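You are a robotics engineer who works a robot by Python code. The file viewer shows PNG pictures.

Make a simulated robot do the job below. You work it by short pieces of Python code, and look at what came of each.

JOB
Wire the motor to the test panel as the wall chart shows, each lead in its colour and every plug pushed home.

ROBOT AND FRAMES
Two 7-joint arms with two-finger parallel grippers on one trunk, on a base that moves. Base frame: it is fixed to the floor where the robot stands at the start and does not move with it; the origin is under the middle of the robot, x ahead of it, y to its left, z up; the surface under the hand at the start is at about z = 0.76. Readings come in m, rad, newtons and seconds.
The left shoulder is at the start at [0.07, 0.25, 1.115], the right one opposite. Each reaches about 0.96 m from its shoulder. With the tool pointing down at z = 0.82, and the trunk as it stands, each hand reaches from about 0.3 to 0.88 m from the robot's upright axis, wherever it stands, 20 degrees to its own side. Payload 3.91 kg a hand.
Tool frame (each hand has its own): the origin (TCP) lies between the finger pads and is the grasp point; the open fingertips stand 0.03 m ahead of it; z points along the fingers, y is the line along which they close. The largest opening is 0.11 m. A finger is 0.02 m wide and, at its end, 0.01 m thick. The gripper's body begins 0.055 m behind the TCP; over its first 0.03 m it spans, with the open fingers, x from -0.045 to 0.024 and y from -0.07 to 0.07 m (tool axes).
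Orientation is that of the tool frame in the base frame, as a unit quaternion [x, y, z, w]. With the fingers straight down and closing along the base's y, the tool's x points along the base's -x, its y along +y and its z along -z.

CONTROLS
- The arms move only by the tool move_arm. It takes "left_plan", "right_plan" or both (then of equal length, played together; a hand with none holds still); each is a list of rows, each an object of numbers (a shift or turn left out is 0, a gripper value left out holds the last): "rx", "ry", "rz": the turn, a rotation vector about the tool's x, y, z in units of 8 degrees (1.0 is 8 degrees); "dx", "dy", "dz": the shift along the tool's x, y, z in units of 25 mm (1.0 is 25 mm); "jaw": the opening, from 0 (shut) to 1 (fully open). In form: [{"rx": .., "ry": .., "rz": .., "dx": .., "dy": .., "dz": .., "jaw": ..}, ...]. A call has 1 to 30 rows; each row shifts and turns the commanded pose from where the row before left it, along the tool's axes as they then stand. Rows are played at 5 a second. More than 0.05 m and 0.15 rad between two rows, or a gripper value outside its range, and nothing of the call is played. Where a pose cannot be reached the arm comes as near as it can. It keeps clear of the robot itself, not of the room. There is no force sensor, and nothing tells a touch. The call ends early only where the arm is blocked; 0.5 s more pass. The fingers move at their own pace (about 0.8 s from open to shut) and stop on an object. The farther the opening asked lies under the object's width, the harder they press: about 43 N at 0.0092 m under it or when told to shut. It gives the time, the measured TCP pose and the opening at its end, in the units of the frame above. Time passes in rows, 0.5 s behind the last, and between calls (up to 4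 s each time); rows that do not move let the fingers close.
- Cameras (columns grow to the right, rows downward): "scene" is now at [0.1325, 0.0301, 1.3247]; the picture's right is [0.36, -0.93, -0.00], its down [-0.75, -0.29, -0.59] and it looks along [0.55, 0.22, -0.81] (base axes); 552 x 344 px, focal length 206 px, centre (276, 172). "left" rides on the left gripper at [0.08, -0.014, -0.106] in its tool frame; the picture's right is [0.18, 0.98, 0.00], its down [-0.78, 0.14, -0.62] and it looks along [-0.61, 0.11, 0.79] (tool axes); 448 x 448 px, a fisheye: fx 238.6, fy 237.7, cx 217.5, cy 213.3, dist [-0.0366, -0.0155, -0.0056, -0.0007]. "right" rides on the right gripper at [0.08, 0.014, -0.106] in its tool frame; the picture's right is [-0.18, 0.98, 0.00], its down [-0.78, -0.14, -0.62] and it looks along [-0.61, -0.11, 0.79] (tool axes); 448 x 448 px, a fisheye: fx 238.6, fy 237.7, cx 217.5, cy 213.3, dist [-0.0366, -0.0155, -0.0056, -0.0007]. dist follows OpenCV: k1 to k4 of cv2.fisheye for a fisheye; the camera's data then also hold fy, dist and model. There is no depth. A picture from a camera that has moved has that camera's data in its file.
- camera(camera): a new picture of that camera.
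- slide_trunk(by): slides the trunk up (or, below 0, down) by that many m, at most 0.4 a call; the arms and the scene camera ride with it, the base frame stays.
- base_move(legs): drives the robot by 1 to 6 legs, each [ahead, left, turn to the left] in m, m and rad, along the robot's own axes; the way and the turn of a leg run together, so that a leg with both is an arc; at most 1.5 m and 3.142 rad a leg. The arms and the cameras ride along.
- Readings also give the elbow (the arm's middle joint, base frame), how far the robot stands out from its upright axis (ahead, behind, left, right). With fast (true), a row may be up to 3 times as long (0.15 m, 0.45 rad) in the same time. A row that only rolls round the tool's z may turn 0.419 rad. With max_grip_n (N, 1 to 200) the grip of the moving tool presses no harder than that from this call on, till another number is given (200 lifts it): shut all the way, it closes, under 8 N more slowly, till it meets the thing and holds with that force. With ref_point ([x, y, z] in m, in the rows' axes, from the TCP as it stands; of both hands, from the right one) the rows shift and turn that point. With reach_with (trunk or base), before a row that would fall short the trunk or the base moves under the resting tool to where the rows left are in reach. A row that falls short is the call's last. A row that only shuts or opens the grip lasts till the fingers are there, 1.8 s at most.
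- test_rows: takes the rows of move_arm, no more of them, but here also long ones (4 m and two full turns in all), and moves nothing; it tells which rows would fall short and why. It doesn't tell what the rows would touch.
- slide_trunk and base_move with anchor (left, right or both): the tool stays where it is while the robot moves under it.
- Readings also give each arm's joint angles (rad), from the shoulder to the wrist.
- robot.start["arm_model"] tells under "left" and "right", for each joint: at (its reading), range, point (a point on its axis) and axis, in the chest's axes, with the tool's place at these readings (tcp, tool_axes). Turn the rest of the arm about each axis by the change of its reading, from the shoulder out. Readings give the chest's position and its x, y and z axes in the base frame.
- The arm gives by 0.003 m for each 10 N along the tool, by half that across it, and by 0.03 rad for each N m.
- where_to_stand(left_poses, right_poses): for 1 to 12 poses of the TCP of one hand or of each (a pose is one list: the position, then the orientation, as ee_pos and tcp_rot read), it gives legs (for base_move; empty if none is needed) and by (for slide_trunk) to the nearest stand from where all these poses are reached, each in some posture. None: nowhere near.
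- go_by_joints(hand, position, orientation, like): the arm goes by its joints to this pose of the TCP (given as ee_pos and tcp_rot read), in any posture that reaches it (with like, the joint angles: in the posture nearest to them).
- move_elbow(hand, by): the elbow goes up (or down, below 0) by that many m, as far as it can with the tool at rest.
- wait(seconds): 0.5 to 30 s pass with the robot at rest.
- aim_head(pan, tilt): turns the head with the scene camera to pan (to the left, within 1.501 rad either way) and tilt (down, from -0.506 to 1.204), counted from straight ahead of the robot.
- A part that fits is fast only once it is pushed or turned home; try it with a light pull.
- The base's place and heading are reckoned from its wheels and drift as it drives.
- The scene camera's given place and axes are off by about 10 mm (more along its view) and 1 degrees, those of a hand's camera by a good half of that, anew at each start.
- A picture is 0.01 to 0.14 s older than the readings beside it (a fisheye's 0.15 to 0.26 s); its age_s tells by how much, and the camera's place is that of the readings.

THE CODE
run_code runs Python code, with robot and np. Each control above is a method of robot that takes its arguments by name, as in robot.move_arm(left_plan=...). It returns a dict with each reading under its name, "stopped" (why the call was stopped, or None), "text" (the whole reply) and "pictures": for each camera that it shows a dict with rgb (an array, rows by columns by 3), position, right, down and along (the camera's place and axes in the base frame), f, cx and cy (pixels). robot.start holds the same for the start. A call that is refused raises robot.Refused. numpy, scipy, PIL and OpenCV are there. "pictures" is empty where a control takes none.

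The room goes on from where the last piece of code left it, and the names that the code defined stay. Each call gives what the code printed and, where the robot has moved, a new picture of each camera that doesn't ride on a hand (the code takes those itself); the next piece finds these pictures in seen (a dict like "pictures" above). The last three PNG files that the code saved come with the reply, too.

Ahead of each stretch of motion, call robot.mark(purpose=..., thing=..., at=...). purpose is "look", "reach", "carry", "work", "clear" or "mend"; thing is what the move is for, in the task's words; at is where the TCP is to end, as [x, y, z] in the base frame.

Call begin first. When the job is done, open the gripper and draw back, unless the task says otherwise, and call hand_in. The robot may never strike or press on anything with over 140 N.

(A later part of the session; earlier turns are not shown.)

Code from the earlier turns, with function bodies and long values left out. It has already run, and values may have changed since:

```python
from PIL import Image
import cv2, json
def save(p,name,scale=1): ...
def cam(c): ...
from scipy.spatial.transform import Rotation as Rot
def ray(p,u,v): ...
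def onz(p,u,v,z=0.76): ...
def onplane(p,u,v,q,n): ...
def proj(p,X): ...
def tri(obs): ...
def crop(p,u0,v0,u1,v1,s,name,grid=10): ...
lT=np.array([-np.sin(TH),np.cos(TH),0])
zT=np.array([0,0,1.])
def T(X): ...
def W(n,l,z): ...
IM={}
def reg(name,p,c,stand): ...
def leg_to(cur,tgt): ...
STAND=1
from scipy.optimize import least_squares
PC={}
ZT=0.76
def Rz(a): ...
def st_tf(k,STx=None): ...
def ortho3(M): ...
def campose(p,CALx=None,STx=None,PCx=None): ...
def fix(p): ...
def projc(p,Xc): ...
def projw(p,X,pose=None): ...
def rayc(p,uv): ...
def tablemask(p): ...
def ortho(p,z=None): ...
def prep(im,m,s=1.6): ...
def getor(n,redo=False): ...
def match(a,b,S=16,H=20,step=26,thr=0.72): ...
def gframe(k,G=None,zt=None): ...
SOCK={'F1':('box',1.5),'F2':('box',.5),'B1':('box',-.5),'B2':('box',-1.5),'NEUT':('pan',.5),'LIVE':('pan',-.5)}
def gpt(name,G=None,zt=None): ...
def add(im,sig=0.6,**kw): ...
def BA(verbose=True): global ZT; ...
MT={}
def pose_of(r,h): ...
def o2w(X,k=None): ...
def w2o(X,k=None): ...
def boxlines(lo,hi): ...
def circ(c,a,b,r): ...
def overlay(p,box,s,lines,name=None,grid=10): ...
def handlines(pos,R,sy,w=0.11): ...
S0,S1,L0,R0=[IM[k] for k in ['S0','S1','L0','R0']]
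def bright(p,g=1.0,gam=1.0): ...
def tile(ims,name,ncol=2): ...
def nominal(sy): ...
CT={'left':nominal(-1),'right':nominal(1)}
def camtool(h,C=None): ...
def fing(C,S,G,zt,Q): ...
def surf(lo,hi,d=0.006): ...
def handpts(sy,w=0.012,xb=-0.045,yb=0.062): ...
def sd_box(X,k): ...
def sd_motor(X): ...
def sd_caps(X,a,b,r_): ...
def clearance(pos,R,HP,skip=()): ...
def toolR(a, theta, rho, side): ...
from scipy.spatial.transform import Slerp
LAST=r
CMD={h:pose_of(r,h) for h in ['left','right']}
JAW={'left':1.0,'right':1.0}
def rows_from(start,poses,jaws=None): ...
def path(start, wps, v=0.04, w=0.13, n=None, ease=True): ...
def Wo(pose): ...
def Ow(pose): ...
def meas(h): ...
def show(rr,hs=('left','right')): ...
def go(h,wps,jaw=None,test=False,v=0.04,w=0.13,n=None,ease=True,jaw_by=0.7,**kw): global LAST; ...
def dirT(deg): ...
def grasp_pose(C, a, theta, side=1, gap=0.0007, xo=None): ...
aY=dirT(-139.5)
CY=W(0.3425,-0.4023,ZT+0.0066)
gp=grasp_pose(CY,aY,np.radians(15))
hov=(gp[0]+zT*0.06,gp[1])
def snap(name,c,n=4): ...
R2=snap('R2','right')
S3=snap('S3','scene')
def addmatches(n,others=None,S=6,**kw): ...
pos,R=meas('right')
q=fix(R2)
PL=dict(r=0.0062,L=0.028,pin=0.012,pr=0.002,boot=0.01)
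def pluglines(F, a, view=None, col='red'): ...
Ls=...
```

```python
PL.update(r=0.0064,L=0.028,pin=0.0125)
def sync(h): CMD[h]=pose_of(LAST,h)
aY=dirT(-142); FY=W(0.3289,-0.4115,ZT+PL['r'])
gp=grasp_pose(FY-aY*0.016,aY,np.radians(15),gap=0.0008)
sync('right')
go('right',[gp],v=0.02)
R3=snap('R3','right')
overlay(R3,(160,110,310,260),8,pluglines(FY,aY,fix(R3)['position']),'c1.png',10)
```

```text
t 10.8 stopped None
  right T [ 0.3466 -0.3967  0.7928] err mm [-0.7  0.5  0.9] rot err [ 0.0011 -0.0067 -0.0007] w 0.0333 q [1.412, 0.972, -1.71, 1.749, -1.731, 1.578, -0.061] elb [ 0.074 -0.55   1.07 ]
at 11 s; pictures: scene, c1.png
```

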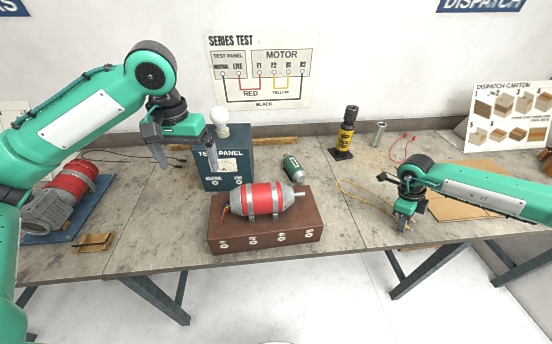

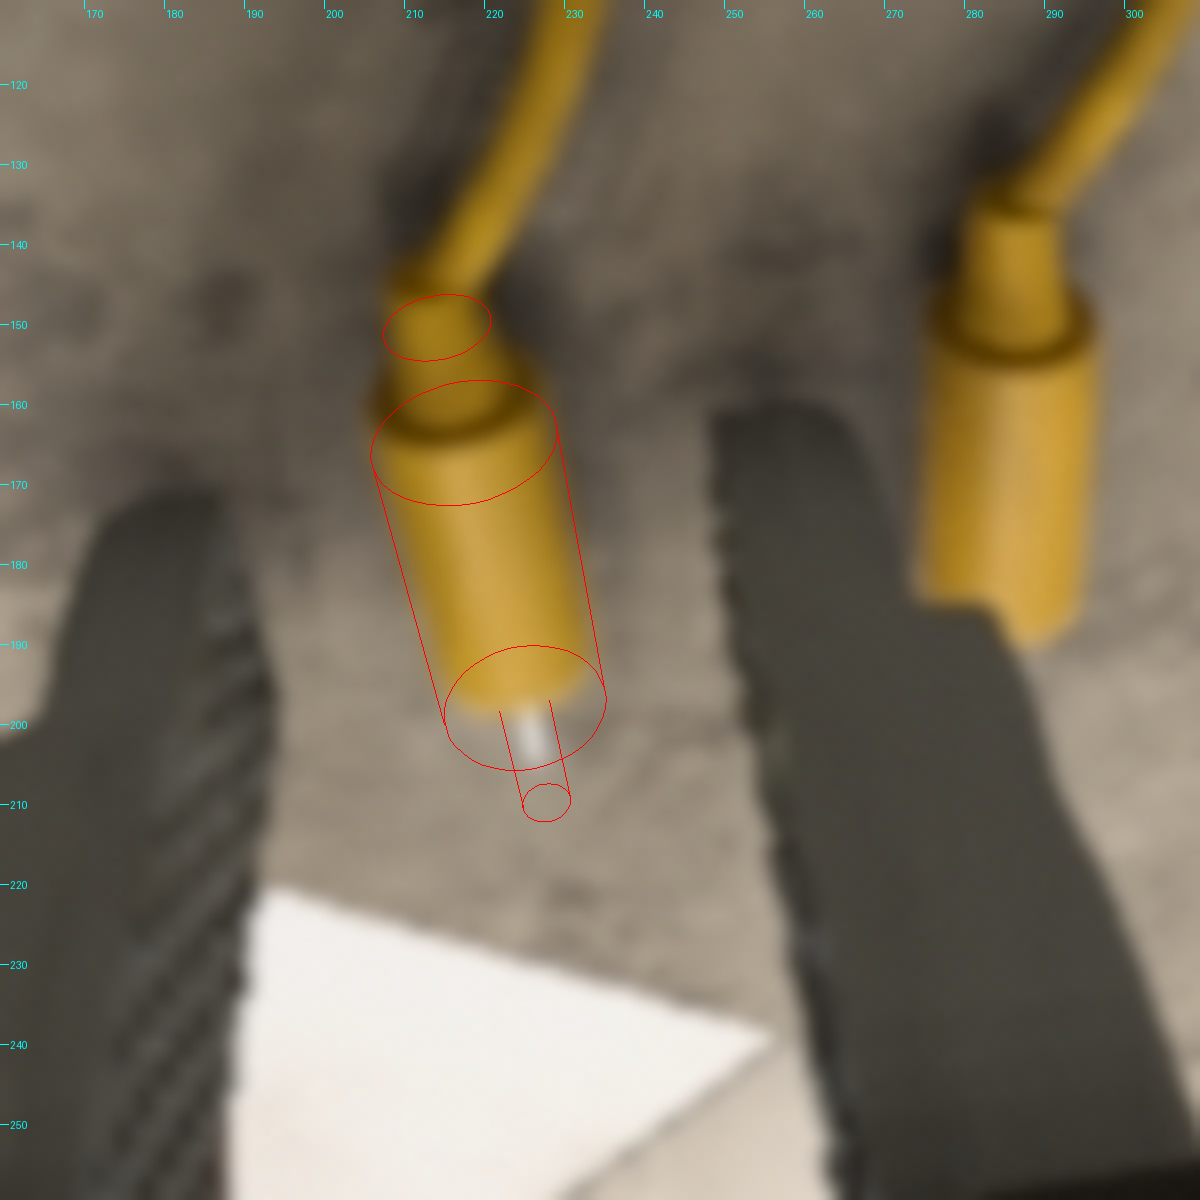

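```python
R3b=snap('R3b','right')
print(R3['position'],R3b['position'],R3['along'],R3b['along'],R3['age_s'],R3b['age_s'])
overlay(R3b,(160,110,310,260),8,pluglines(FY,aY,fix(R3b)['position']),'c1.png',10)
pos,R=R3b['hands']['right']; print((R3b['position']-pos)@R, R.T@R3b['R0'])
```

```text
[ 0.539  -0.1423  0.8765] [ 0.539  -0.1423  0.8765] [-0.47   -0.64   -0.6078] [-0.47   -0.64   -0.6078] 0.237 0.237
[ 0.0793  0.0146 -0.1074] [[-0.1777 -0.7754 -0.6059]
 [ 0.9841 -0.1383 -0.1116]
 [ 0.0028 -0.6161  0.7876]]
at 11 s; pictures: c1.png
```

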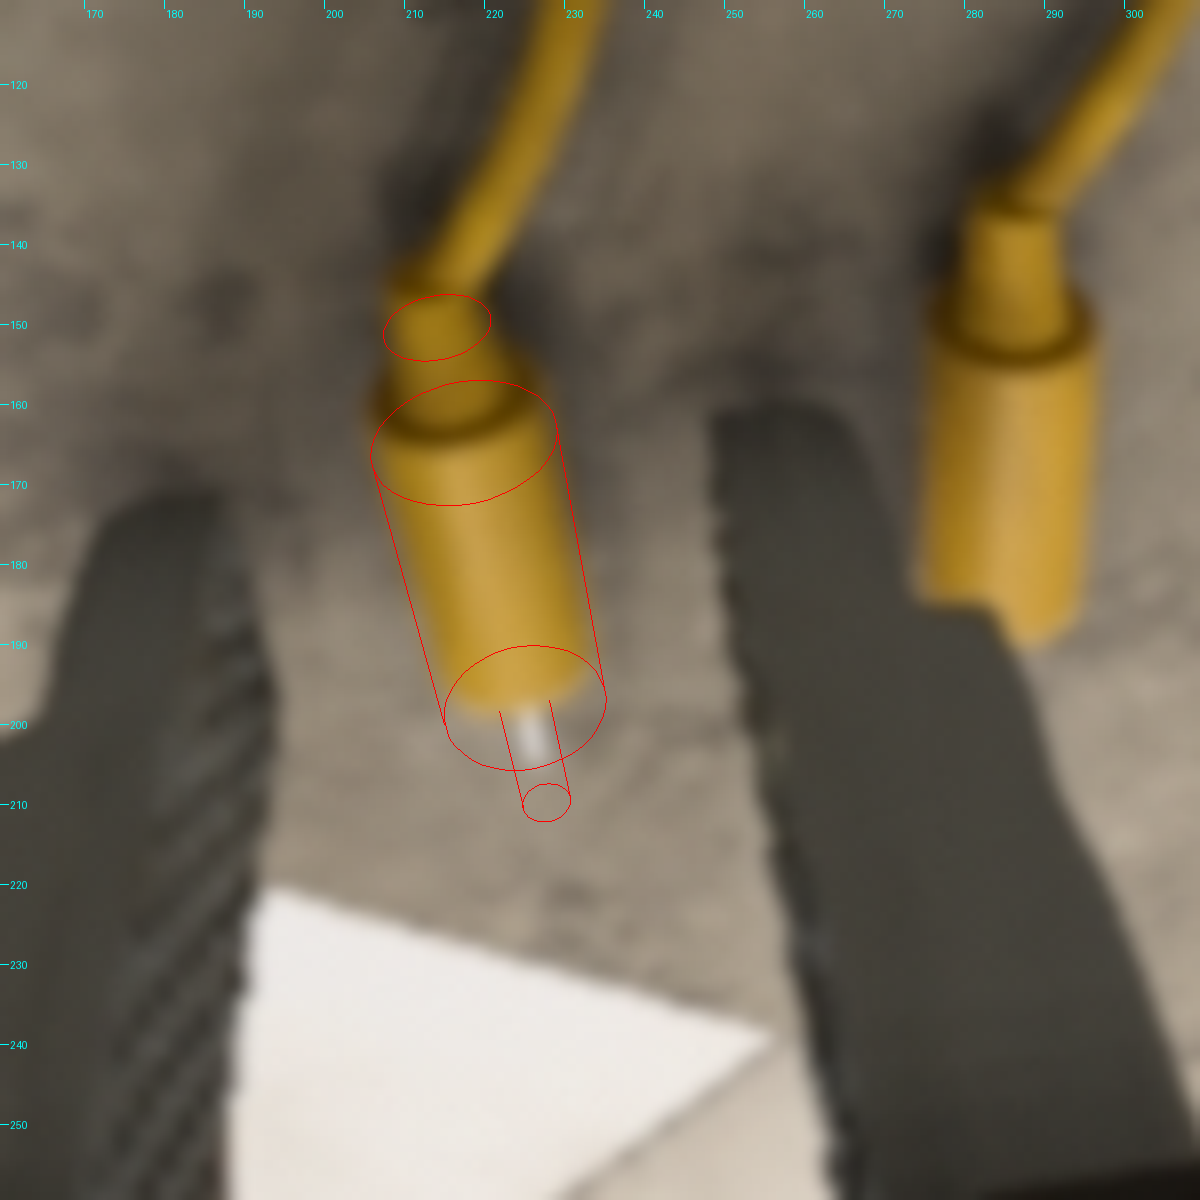

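```python
LAST=robot.wait(seconds=0.5); show(LAST,['right'])
R3c=snap('R3c','right')
print(R3c['position'],R3c['along'],R3c['age_s'])
overlay(R3c,(160,110,310,260),8,pluglines(FY,aY,fix(R3c)['position']),'c1.png',10)
```

```text
t 11.3 stopped None
  right T [ 0.3467 -0.3966  0.7933] err mm [-0.6  0.6  1.4] rot err [ 0.004  -0.0072  0.0009] w 0.0333 q [1.414, 0.972, -1.71, 1.749, -1.731, 1.578, -0.063] elb [ 0.074 -0.55   1.07 ]
[ 0.5383 -0.1423  0.8765] [-0.4682 -0.6406 -0.6087] 0.211
at 11 s; pictures: scene, c1.png
```

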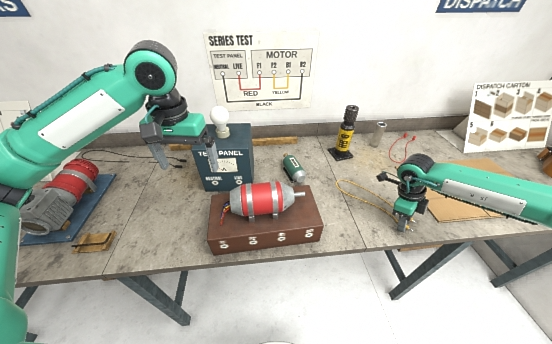

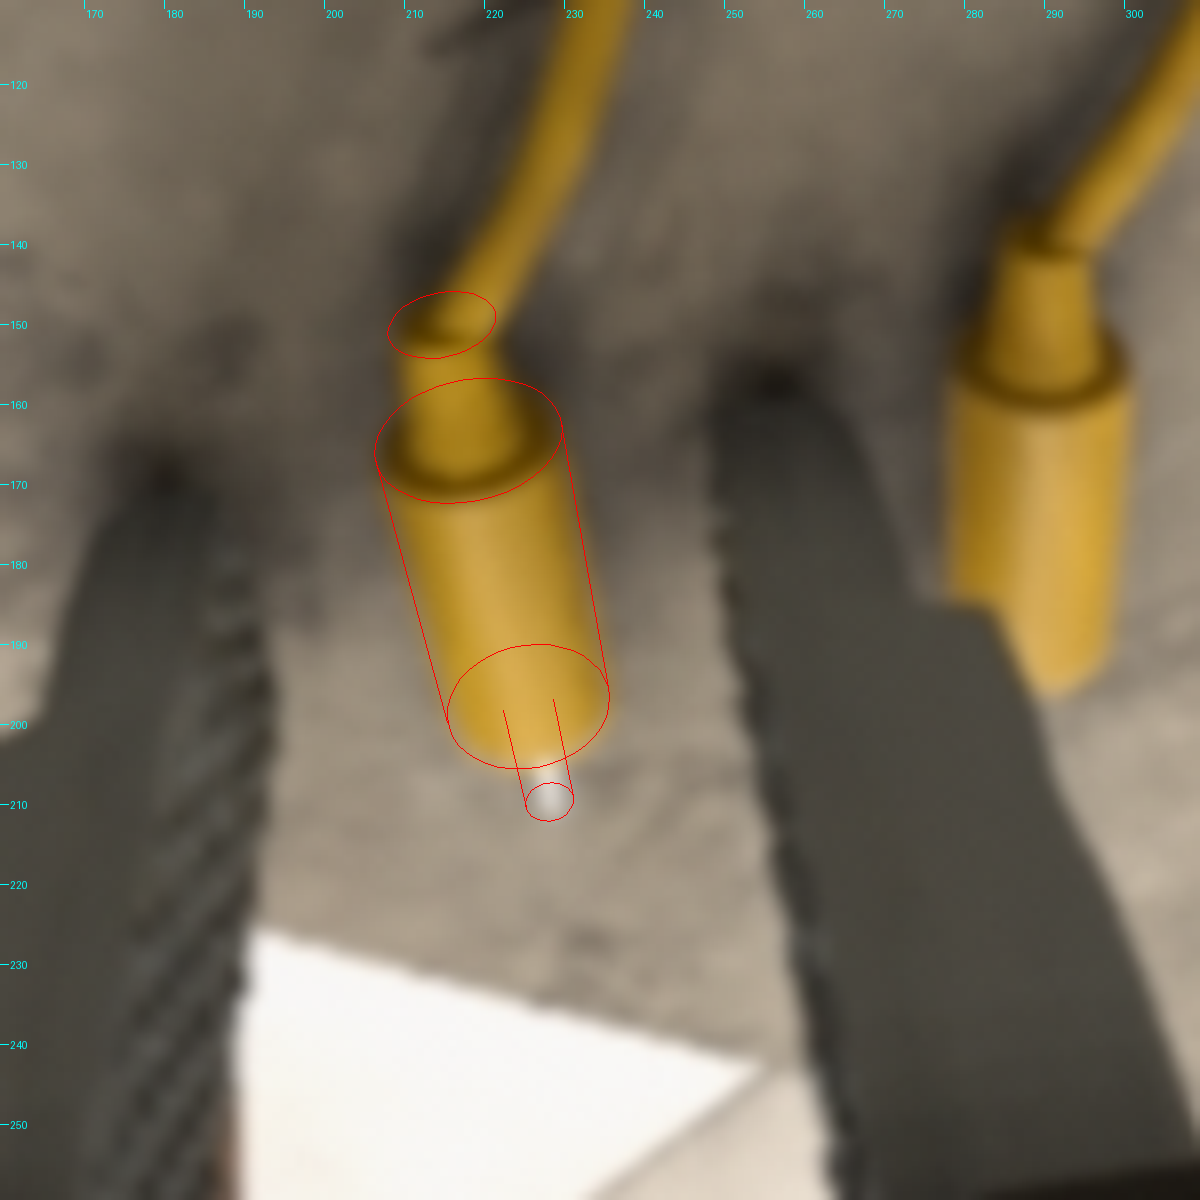

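```python
del IM['R3'],IM['R3b']
def go(h,wps,jaw=None,test=False,v=0.04,w=0.13,n=None,ease=True,jaw_by=0.7,hold=0,**kw):
    global LAST
    poses=path(CMD[h],[Wo(x) for x in wps],v,w,n,ease); N=len(poses)
    jaws=None if jaw is None else [JAW[h]+(jaw-JAW[h])*min(1,(i+1)/max(1,jaw_by*N)) for i in range(N)]+[jaw]*hold
    poses=poses+[poses[-1]]*hold; N=len(poses)
    rows=rows_from(CMD[h],poses,jaws)
    if test:
        print(N,'rows')
        if N>30:
            idx=np.unique(np.linspace(0,N-1,30).round().astype(int)); rows=rows_from(CMD[h],[poses[i] for i in idx])
        print(robot.test_rows(**{h+'_plan':rows})['text']); return poses
    for i in range(0,N,30):
        rr=robot.move_arm(**{h+'_plan':rows[i:i+30]},**kw); LAST=rr
        if rr['stopped']:
            print(rr['text']); CMD[h]=pose_of(rr,h); return rr
    CMD[h]=poses[-1]
    if jaw is not None: JAW[h]=jaw
    show(rr,[h]); return rr
def shift(h,d): 
    p,R=Ow(CMD[h]); return (p+np.array(d),R)
def grip(h,jaw,d=None,**kw):
    global LAST
    rows=[]
    if d is not None:
        tgt=Wo(shift(h,d)); rows=rows_from(CMD[h],[tgt]); CMD[h]=tgt
    rows+=[dict(jaw=jaw),dict()] if False else [dict(jaw=jaw)]
    LAST=robot.move_arm(**{h+'_plan':rows},**kw); JAW[h]=jaw; show(LAST,[h])
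grip('right',0.0,d=[0,0,-0.0012])
R4=snap('R4','right')
overlay(R4,(160,110,310,260),8,pluglines(FY,aY,fix(R4)['position']),'c1.png',10)
```

```text
t 12.0 stopped None
  right T [ 0.3477 -0.3965  0.792 ] err mm [0.3 1.1 1.3] rot err [ 0.001  -0.0021  0.0005] w 0.0116 q [1.412, 0.972, -1.71, 1.747, -1.733, 1.576, -0.065] elb [ 0.074 -0.55   1.07 ]
at 12 s; pictures: scene, c1.png
```

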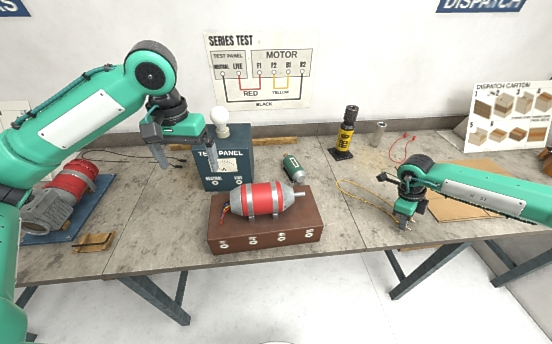

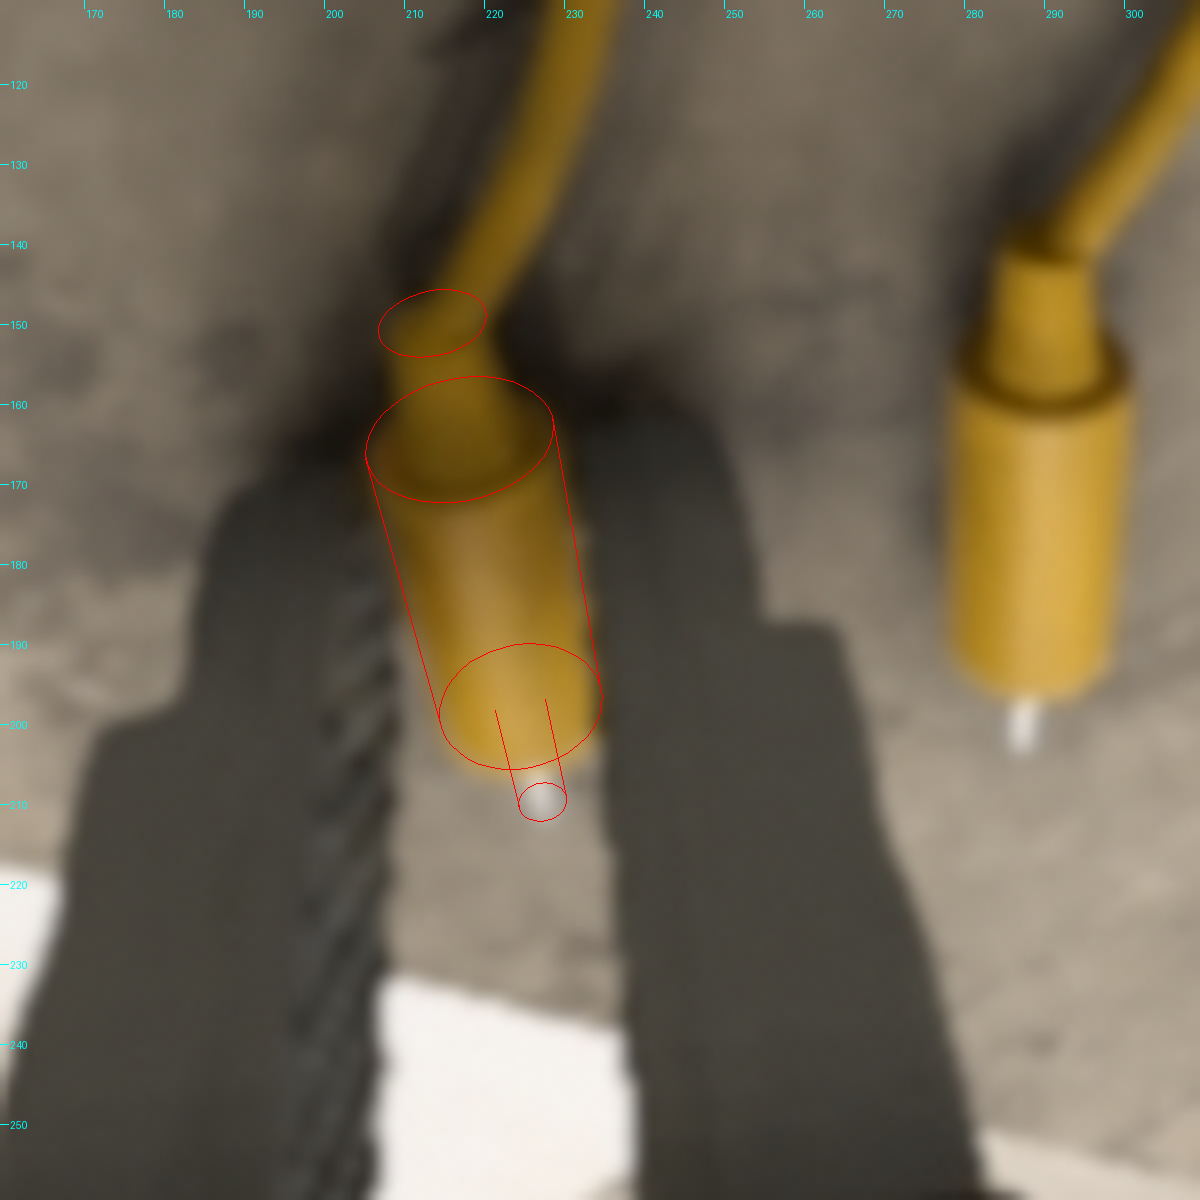

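```python
def handpose(p,h):
    # hand pose (world) that goes with a picture of that hand's camera
    o,R=CT[h]; campose(p); Rt=p['R0']@R.T; Rs,ts=st_tf(p['stand']); return Rs@(p['position']-Rt@o)+ts,Rs@Rt
pos,R=meas('right'); print(R.T@(FY-pos),R.T@aY)
pos,R=handpose(R4,'right'); print(R.T@(FY-pos),R.T@aY)
pos,R=handpose(R3c,'right'); print(R.T@(FY-pos),R.T@aY)
HELD={'right':dict(F=np.array([-0.0158,0,0.0307]),th=np.radians(15),side=1)}
def at_socket(h,sock,back,rho=0.0,dl=0.0,dz=0.0):
    o,n,l,g=gframe(SOCK[sock][0]); H=HELD[h]
    R=toolR(n,H['th'],rho,H['side']); return gpt(sock)-n*back+l*dl+zT*dz-R@H['F'],R
pre=at_socket('right','B1',0.036)
p0,R0_=Ow(CMD['right'])
def Rmid(f,Ra,Rb): return Slerp([0,1],Rot.from_matrix([Ra,Rb]))(f).as_matrix()
th=np.radians(15)
wps=[(p0+zT*0.03,R0_),(W(0.32,-0.33,0.875),toolR(dirT(-112),th,0,1)),(W(0.275,-0.15,0.885),toolR(dirT(-50),th,0,1)),(pre[0]+zT*0.02-lT*0.02,toolR(dirT(-8),th,0,1)),pre]
poses=go('right',wps,test=True,hold=2)
HP=handpts(1)
print([ (round(c[0],3),c[1],c[2]) for c in [clearance(*Ow(x),HP) for x in poses]])
```

```text
[-0.0166  0.0002  0.0314] [-0.9664 -0.0005  0.257 ]
[-0.014   0.0008  0.0324] [-0.9665  0.0006  0.2567]
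[-0.0144  0.0013  0.0329] [-0.9669  0.0004  0.2553]
24 rows
every row is in reach
[(0.015, 'fing', 'table'), (0.037, 'fing', 'table'), (0.056, 'fing', 'table'), (0.071, 'fing', 'table'), (0.08, 'fing', 'table'), (0.084, 'fing', 'table'), (0.087, 'fing', 'table'), (0.088, 'fing', 'table'), (0.09, 'fing', 'table'), (0.091, 'fing', 'table'), (0.092, 'fing', 'table'), (0.072, 'fing', 'box'), (0.056, 'fing', 'box'), (0.047, 'fing', 'box'), (0.035, 'fing', 'box'), (0.032, 'fing', 'box'), (0.034, 'fing', 'box'), (0.036, 'fing', 'box'), (0.038, 'fing', 'box'), (0.04, 'fing', 'box'), (0.041, 'fing', 'box'), (0.04, 'fing', 'table'), (0.04, 'fing', 'table'), (0.04, 'fing', 'table')]
at 12 s; pictures: scene
```

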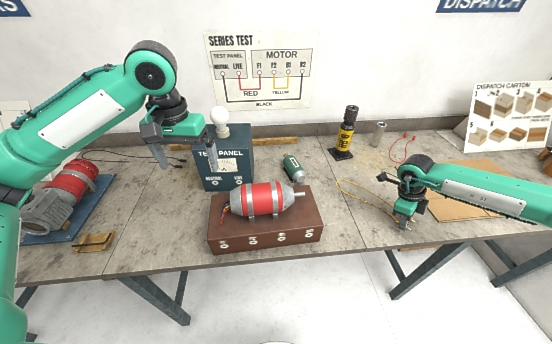

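```python
HELD['right']['F']=np.array([-0.0155,0,0.0316])
pre=at_socket('right','B1',0.036); wps[-1]=pre
robot.mark(purpose="carry",thing="yellow lead's first plug to B1",at=[float(x) for x in w2o(at_socket('right','B1',0)[0])])
go('right',wps,hold=2)
R5=snap('R5','right'); S4=snap('S4','scene')
save(R5,'right.png',2.5)
def heldlines(h,p,col='red'):
    pos,R=handpose(p,h); H=HELD[h]; a=R@(H['side']*np.array([-np.cos(H['th']),0,0])+np.array([0,0,np.sin(H['th'])]))
    return pluglines(pos+R@H['F'],a,fix(p)['position'],col)
def socklines(s,col='lime'):
    o,n,l,g=gframe(SOCK[s][0]); return [(circ(gpt(s),l,zT,rr),col) for rr in (0.003,0.01)]
overlay(R5,(165,140,295,270),9,heldlines('right',R5)+socklines('B1'),'c1.png')
```

```text
t 17.8 stopped None
  right T [0.2659 0.0021 0.8319] err mm [ 0.8  1.8 -0.1] rot err [ 0.0021 -0.0025 -0.0061] w 0.0116 q [1.503, 0.286, -1.815, 2.236, -2.051, 1.461, -1.342] elb [ 0.265 -0.364  1.082]
at 18 s; pictures: scene, right.png, c1.png
```

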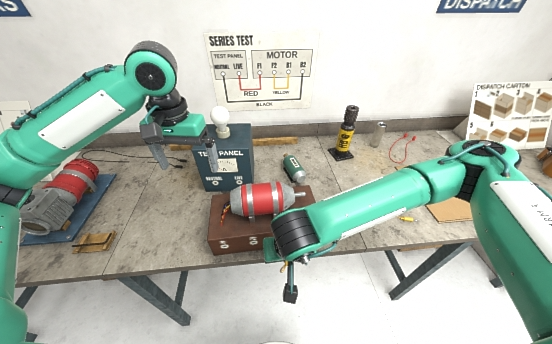

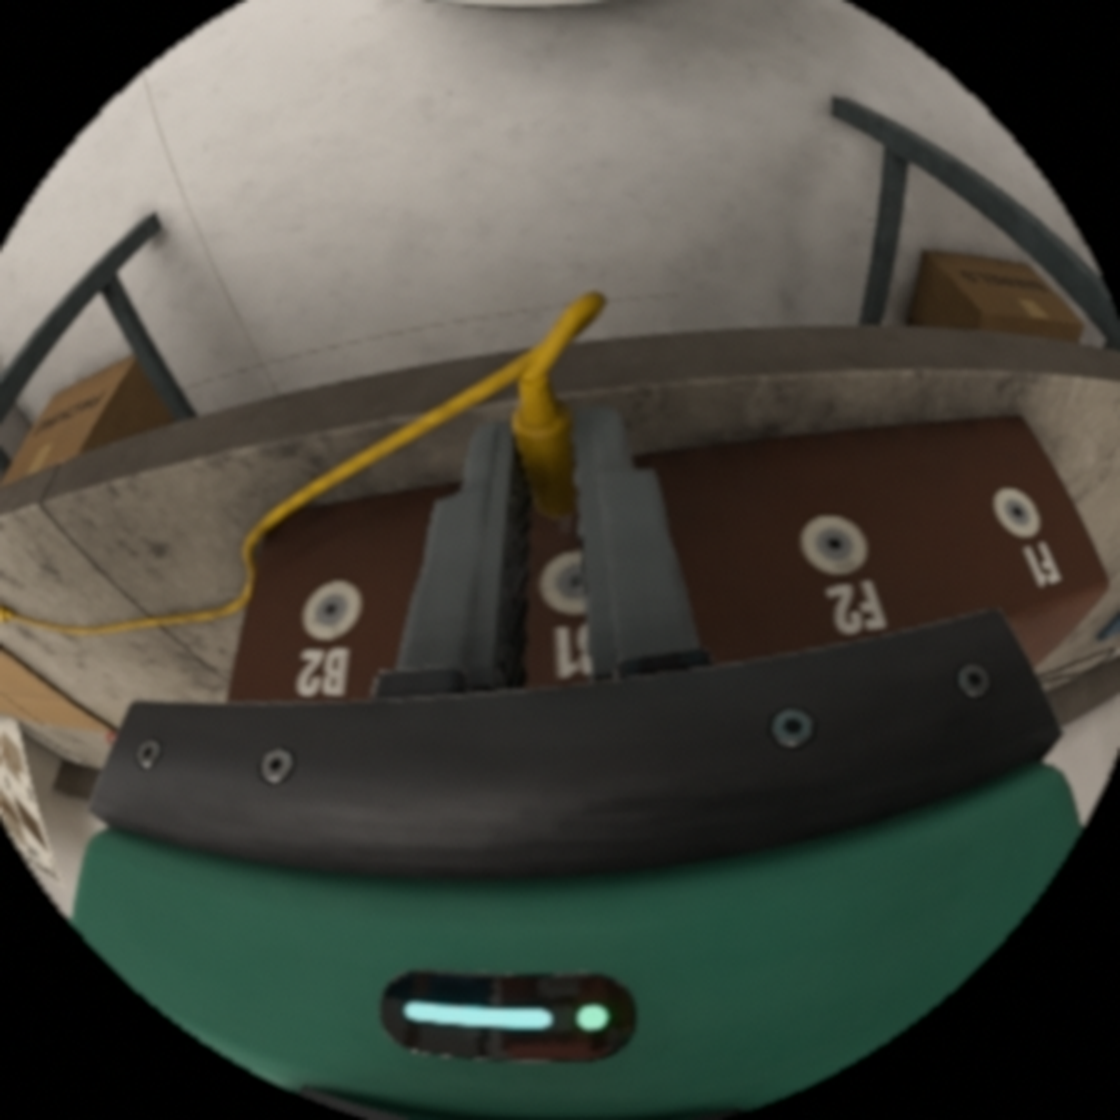

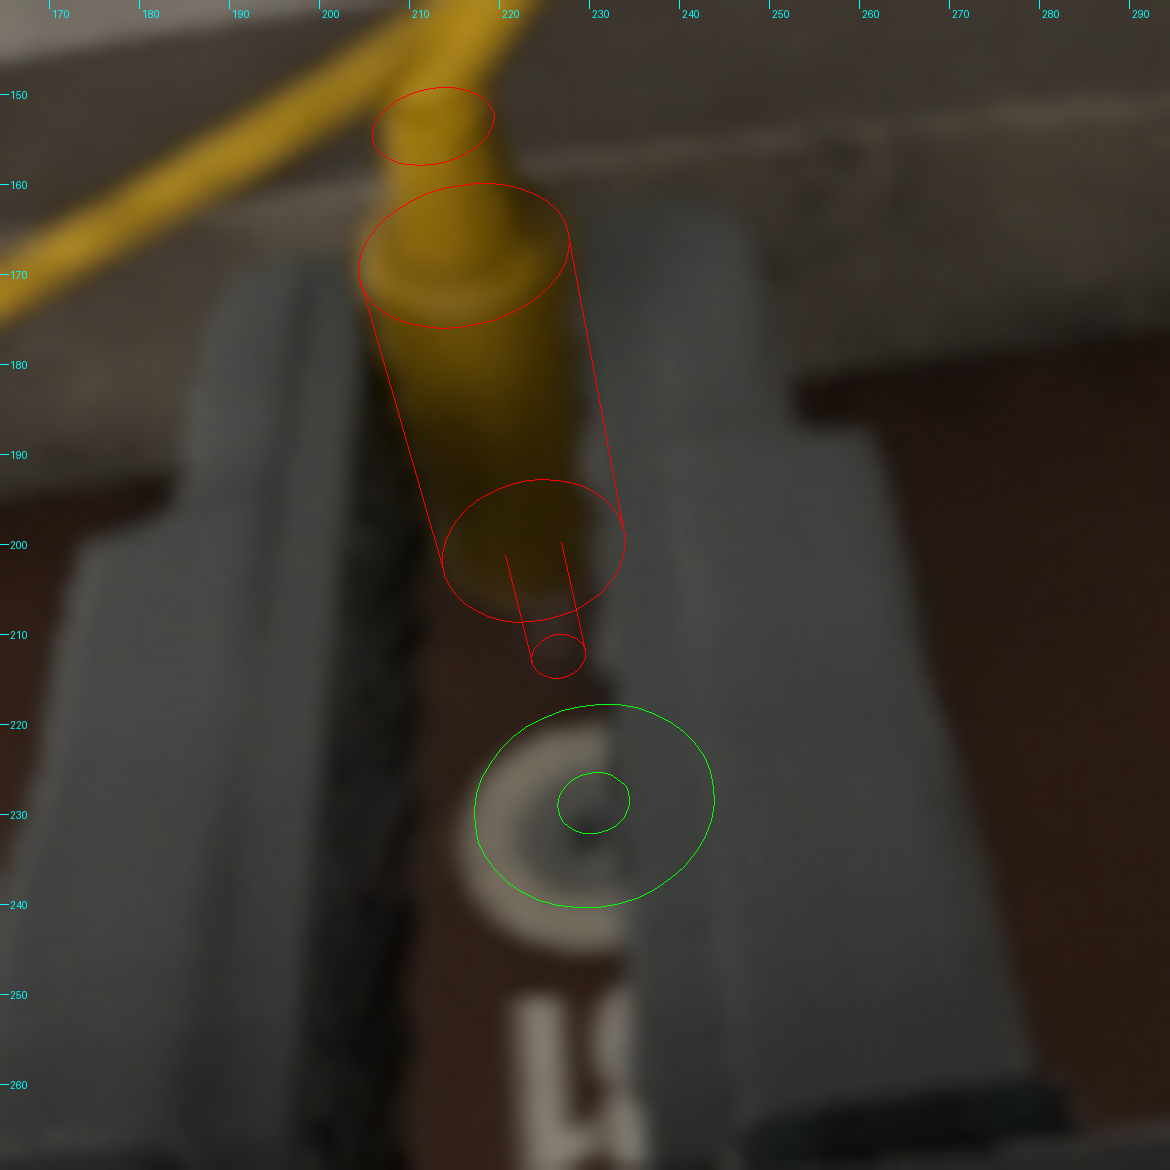

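```python
from scipy.ndimage import map_coordinates
def rectify(p,s,half=0.018,res=0.0001,off=0.0):
    o,n,l,g=gframe(SOCK[s][0]); a=np.arange(-half,half+1e-9,res)
    Z,Y=np.meshgrid(-a,-a,indexing='ij'); X=gpt(s)-n*off+Y[...,None]*l+Z[...,None]*zT
    uv=projw(p,X).astype(np.float32); return cv2.remap(p['rgb'],uv[...,0],uv[...,1],cv2.INTER_CUBIC)
def ringfit(p,s,angs=None,r0=0.011,it=4,c0=(0,0),win=0.004):
    o,n,l,g=gframe(SOCK[s][0]); c=np.array(c0,float); G=p['rgb'][...,1:].astype(float).mean(2)
    A=np.radians(np.arange(0,360,8) if angs is None else np.array(angs)); r_=r0
    for k in range(it):
        w=win if k<1 else 0.0025; rs=np.linspace(r_-w,r_+w,81); E=[]
        for a in A:
            d=np.array([np.cos(a),np.sin(a)]); Q=c+rs[:,None]*d
            uv=projw(p,gpt(s)+Q[:,:1]*l+Q[:,1:]*zT); pr=map_coordinates(G,[uv[:,1],uv[:,0]],order=3,mode='nearest') if False else cv2.remap(G.astype(np.float32),uv[None,:,0].astype(np.float32),uv[None,:,1].astype(np.float32),cv2.INTER_CUBIC)[0]
            gr=np.convolve(np.gradient(pr),np.ones(7)/7,'same'); i=gr[5:-5].argmin()+5
            hi,lo=pr[:i+1].max(),pr[i:].min()
            if hi-lo<15 or hi<1.5*lo: continue
            m=(hi+lo)/2; j=[x for x in range(80) if pr[x]>=m>pr[x+1]]
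            if not j: continue
            j=min(j,key=lambda x:abs(x-i)); E.append(c+(rs[j]+(pr[j]-m)/(pr[j]-pr[j+1])*(rs[1]-rs[0]))*d)
        E=np.array(E); full=angs is None
        f=least_squares(lambda x:np.r_[(np.linalg.norm(E-x[:2],axis=1)-x[2])/1e-4,0 if full else (x[2]-r0)/2e-5],[*c,r_],loss='soft_l1',x_scale=1e-3)
        c,r_=f.x[:2],f.x[2]
    X=gpt(s)+c[0]*l+c[1]*zT
    return projw(p,X),c,r_,np.std(f.fun[:-1])*1e-4,len(E)
for s in ['F1','F2','B2']: print(s,ringfit(R5,s,c0=(0,0.003)))
print(ringfit(R5,'B1',angs=range(100,261,6),c0=(0,0.003)))
tile([Image.fromarray(np.clip(rectify(R5,s)*1.8,0,255).astype(np.uint8)) for s in ['F1','F2','B1','B2']],'c1.png',4)
crop(bright(R5,2.0,0.8),90,150,448,290,4,'c2.png')
```

```text
F1 (array([406.4732, 204.3428]), array([-0.0008,  0.0026]), np.float64(0.011050092076636615), np.float64(0.00011451409900043206), 45)
F2 (array([333.3366, 217.1852]), array([-0.0006,  0.0028]), np.float64(0.010896985891852375), np.float64(7.269254394599754e-05), 45)
B2 (array([132.0656, 243.4409]), array([-0.0002,  0.003 ]), np.float64(0.010948745585998464), np.float64(0.00010307587111630608), 45)
(array([230.432 , 231.9709]), array([-0.0002,  0.0029]), np.float64(0.011002437871365123), np.float64(3.7635680728592196e-05), 27)
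at 18 s; pictures: c1.png, c2.png
```

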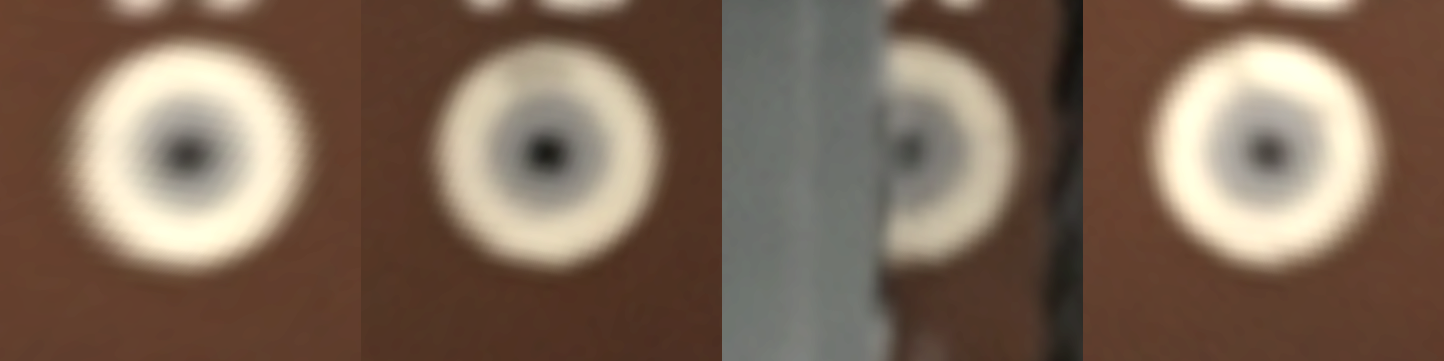

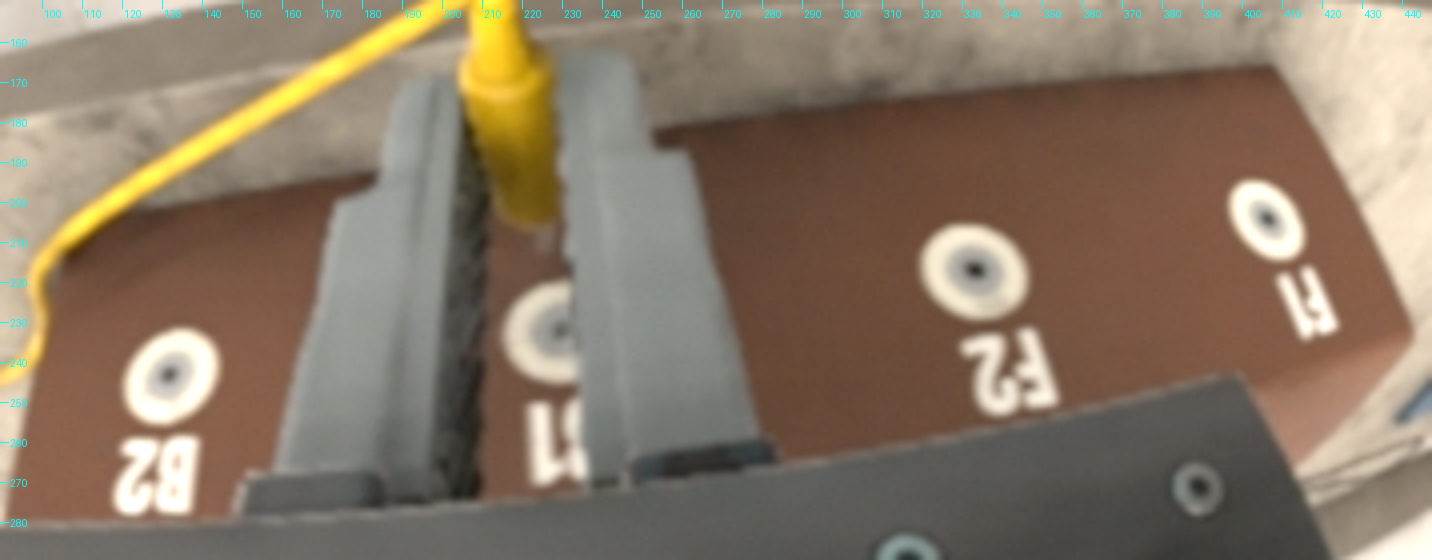

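```python
for s in ['F1','F2','B2']: add('R5',0.12,**{s:ringfit(R5,s,c0=(0,0.003))[0]})
add('R5',0.2,B1=ringfit(R5,'B1',angs=range(100,261,6),c0=(0,0.003))[0])
add('R5',0.6,box_BFL=(408,165.8),box_TFL=(443,231.8))
addmatches('R3c',['R2','S0','R1'],H=14,step=10)
BA()
def a_tool(H): return np.array([-H['side']*np.cos(H['th']),0,np.sin(H['th'])])
def heldlines_t(h,p,col='red',H=None):
    H=H or HELD[h]; oc,Rc=camtool(h); o,R=campose(p); Rt=R@Rc.T; pos=o-Rt@oc
    return pluglines(pos+Rt@H['F'],Rt@a_tool(H),o,col)
def handw(p,h):
    oc,Rc=camtool(h); o,R=campose(p); Rt=R@Rc.T; return o-Rt@oc,Rt
overlay(bright(R5,2.0,0.8),(190,140,250,250),12,heldlines_t('right',R5)+socklines('B1'),'c1.png',5)
print(T(handw(R5,'right')[0]),T(meas('right')[0]))
for p in [R3c,R4]:
    pos,R=handw(p,'right'); print(T(pos),R.T@(FY-pos))
```

```text
R2 49; S0 43; R1 46; 
scene [-0.0082 -0.0016 -0.0097 -0.0012  0.0237  0.0142] sd [0.0006 0.0005 0.0005 0.0009 0.001  0.0008]
left [ 0.0117  0.0041  0.0074  0.0087  0.0052 -0.0041] sd [0.0003 0.0003 0.0004 0.0012 0.001  0.001 ]
right [-0.0009 -0.0007  0.0197 -0.0003 -0.0018 -0.0079] sd [0.0002 0.0002 0.0003 0.0011 0.001  0.0008]
ST {0: array([0., 0., 0.]), 1: array([-0.0007,  0.0025, -0.0018])} ZT 0.7601263370200958 0.0003882010279384029
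box [0.3225 0.0413 0.0157 0.3158 0.1563 0.0864 0.0803 0.0481 0.0003] sd [0.0005 0.0005 0.0017 0.0008 0.0007 0.0007 0.0002 0.0005 0.0004]
pan [ 0.566   0.1631 -0.0783  0.1754  0.1559  0.1989  0.0858  0.0482  0.0007] sd [0.0007 0.0006 0.004  0.0009 0.0016 0.001  0.0006 0.0007 0.0005]
obs rms 0.7310984249880216 match med 0.1302844382618523
[]
[0.2654 0.0014 0.8332] [0.2658 0.0021 0.8319]
[ 0.3456 -0.3965  0.7937] [-0.0145  0.0015  0.0325]
[ 0.3455 -0.3974  0.7937] [-0.0139  0.0008  0.0324]
at 18 s; pictures: c1.png
```

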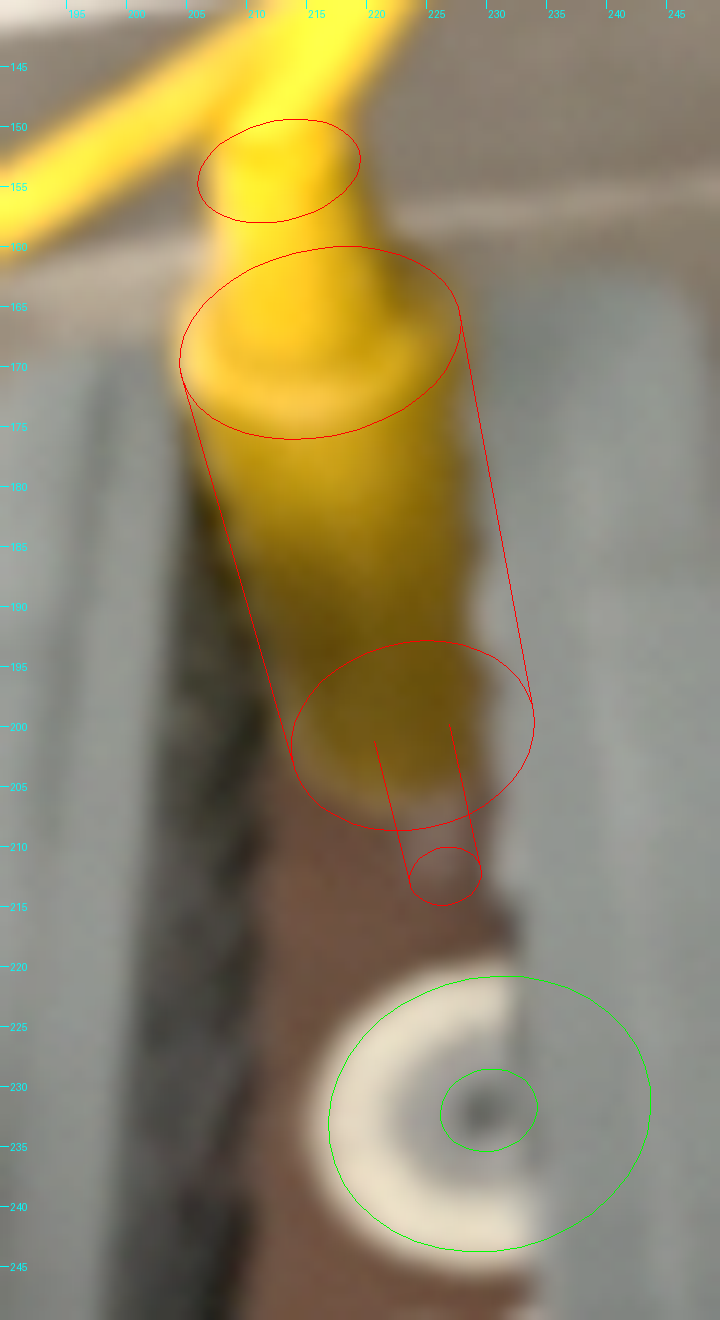

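```python
HELD['right']['F']=np.array([-0.0146,-0.0001,0.0322])
def locate(p,h,socks,verbose=True):
    # refine this picture's pose from the rings in it; socks: {name: angles or None}
    PC.pop(p['name'],None); ob={}
    for it in range(2):
        for s,an in socks.items():
            f=ringfit(p,s,angs=an,win=0.004 if it==0 else 0.0025); ob[s]=f
        def res(x):
            po=campose(p,PCx={p['name']:x})
            return np.concatenate([(projw(p,gpt(s),po)-f[0])/(0.12 if socks[s] is None else 0.2) for s,f in ob.items()]+[x/[.001,.001,.001,.002,.002,.002]])
        sol=least_squares(res,np.zeros(6),x_scale=1e-3); PC[p['name']]=sol.x
    if verbose: print({s:(f[1].round(5)*1000,round(f[2]*1000,2),f[4]) for s,f in ob.items()},'corr',sol.x,'res',sol.fun[:-6].round(1))
    return handw(p,h)
def offset(h,pose,sock):
    o,n,l,g=gframe(SOCK[sock][0]); H=HELD[h]; F=pose[0]+pose[1]@H['F']; a=pose[1]@a_tool(H); tip=F+a*PL['pin']-gpt(sock)
    print('tip rel. socket mm (in,left,up)',np.round([tip@n*1e3,tip@l*1e3,tip[2]*1e3],2),'F gap',round(-(F-gpt(sock))@n*1e3,2),'axis deg (left,up)',np.degrees([a@l,a[2]]).round(2))
    return tip
def rel_target(h,now,want):
    # command that takes the seen pose 'now' to 'want'
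    cp,cR=Ow(CMD[h]); return cp+want[0]-now[0],want[1]@now[1].T@cR
HALF=range(100,261,6)
now=locate(R5,'right',{'F1':None,'F2':None,'B2':None,'B1':HALF}); offset('right',now,'B1')
go('right',[rel_target('right',now,at_socket('right','B1',PL['pin']+0.003))],v=0.012,hold=2)
R6=snap('R6','right')
now=locate(R6,'right',{'F1':None,'F2':None,'B2':None}); offset('right',now,'B1')
overlay(bright(R6,2.0,0.8),(190,140,250,250),12,heldlines_t('right',R6)+socklines('B1'),'c1.png',5)
```

```text
{'F1': (array([ 0.02, -0.03]), np.float64(11.06), 45), 'F2': (array([-0.06,  0.04]), np.float64(10.9), 45), 'B2': (array([-0.04, -0.  ]), np.float64(10.94), 45), 'B1': (array([ 0.14, -0.02]), np.float64(11.0), 27)} corr [-0.     -0.0003 -0.0001  0.0004  0.0008  0.0004] res [ 0.   0.3  0.3 -0.4  0.3 -0.  -0.9  0.2]
tip rel. socket mm (in,left,up) [-22.82   0.49  -2.33] F gap 35.32 axis deg (left,up) [-0.32  0.06]
t 19.1 stopped None
  right T [0.2839 0.0015 0.835 ] err mm [-0.7  0.9  0.6] rot err [-0.0015 -0.0002 -0.0022] w 0.0116 q [1.513, 0.293, -1.806, 2.189, -2.028, 1.44, -1.403] elb [ 0.265 -0.362  1.088]
{'F1': (array([-0.07,  0.01]), np.float64(11.09), 45), 'F2': (array([ 0.05, -0.02]), np.float64(10.89), 45), 'B2': (array([-0.01,  0.02]), np.float64(10.9), 45)} corr [-0.0017 -0.0008  0.0014  0.0007 -0.0004  0.0003] res [ 0.3 -0.2 -0.5  0.2  0.1 -0.2]
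tip rel. socket mm (in,left,up) [-3.75 -0.4  -1.08] F gap 16.25 axis deg (left,up) [0.09 0.03]
at 19 s; pictures: scene, c1.png
```

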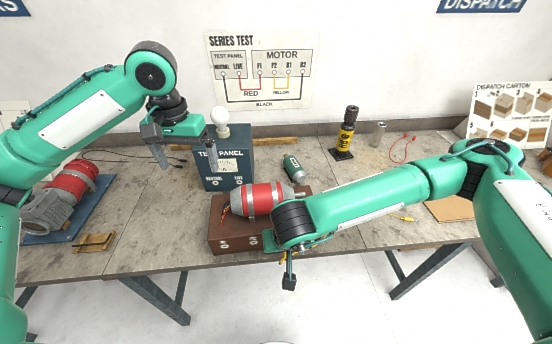

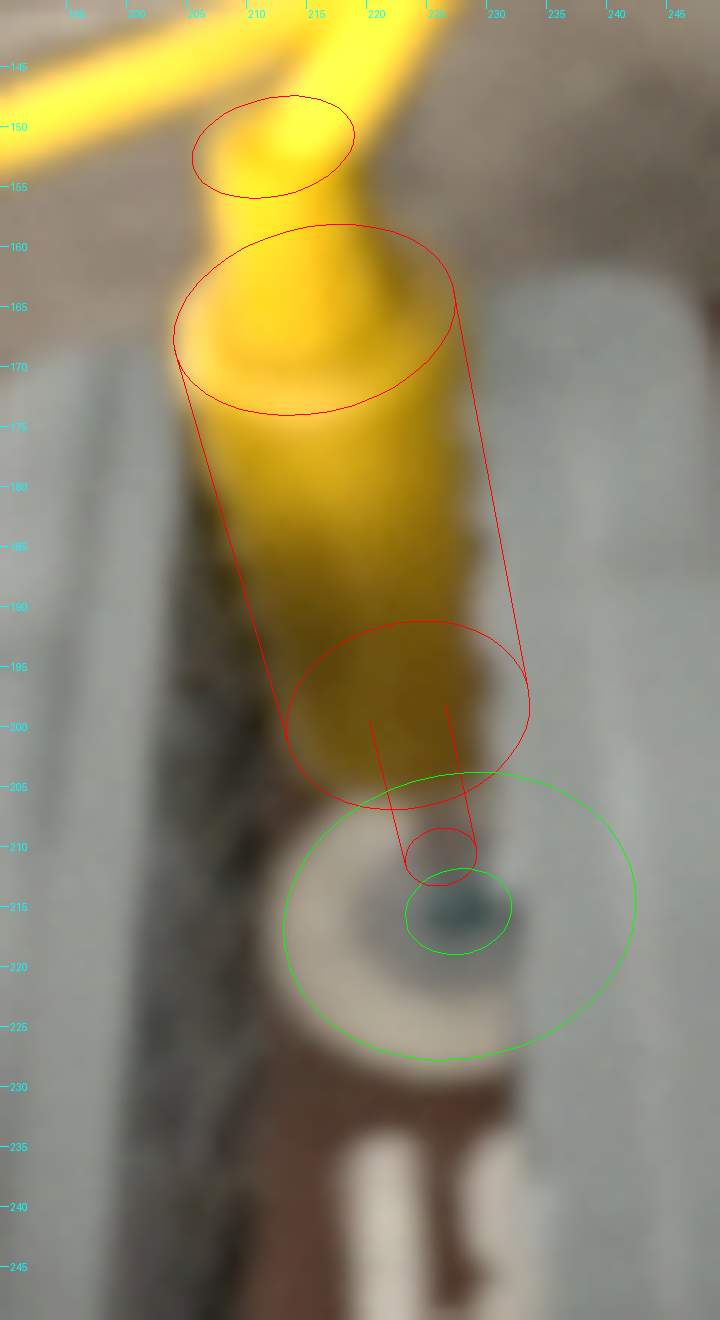

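```python
robot.mark(purpose="work",thing="push yellow plug home in B1",at=[float(x) for x in w2o(at_socket('right','B1',0)[0])])
w1=rel_target('right',now,at_socket('right','B1',PL['pin']+0.002,dz=-0.0001)); w2=rel_target('right',now,at_socket('right','B1',PL['pin']-0.005,dz=-0.0001))
go('right',[w1,w2],v=0.003,ease=False,hold=2)
R7=snap('R7','right')
now=locate(R7,'right',{'F1':None,'F2':None,'B2':None}); offset('right',now,'B1')
tile([overlay(bright(p,2.0,0.8),(190,140,250,250),11,heldlines_t('right',p)+socklines('B1'),None,5) for p in (R6,R7)],'c1.png')
```

```text
t 20.4 stopped None
  right T [0.2931 0.0035 0.836 ] err mm [-0.9  2.4  0.6] rot err [-0.0061  0.0041 -0.0006] w 0.0116 q [1.515, 0.295, -1.801, 2.166, -2.014, 1.429, -1.431] elb [ 0.263 -0.365  1.088]
{'F1': (array([-0.05, -0.  ]), np.float64(11.08), 45), 'F2': (array([ 0.03, -0.  ]), np.float64(10.87), 45), 'B2': (array([-0.01,  0.  ]), np.float64(10.91), 45)} corr [-0.0006 -0.0001  0.0008  0.0002  0.0004  0.0001] res [ 0.3 -0.  -0.4  0.   0.1 -0. ]
tip rel. socket mm (in,left,up) [ 3.97 -0.15 -0.57] F gap 8.53 axis deg (left,up) [ 0.26 -0.32]
at 20 s; pictures: scene, c1.png
```

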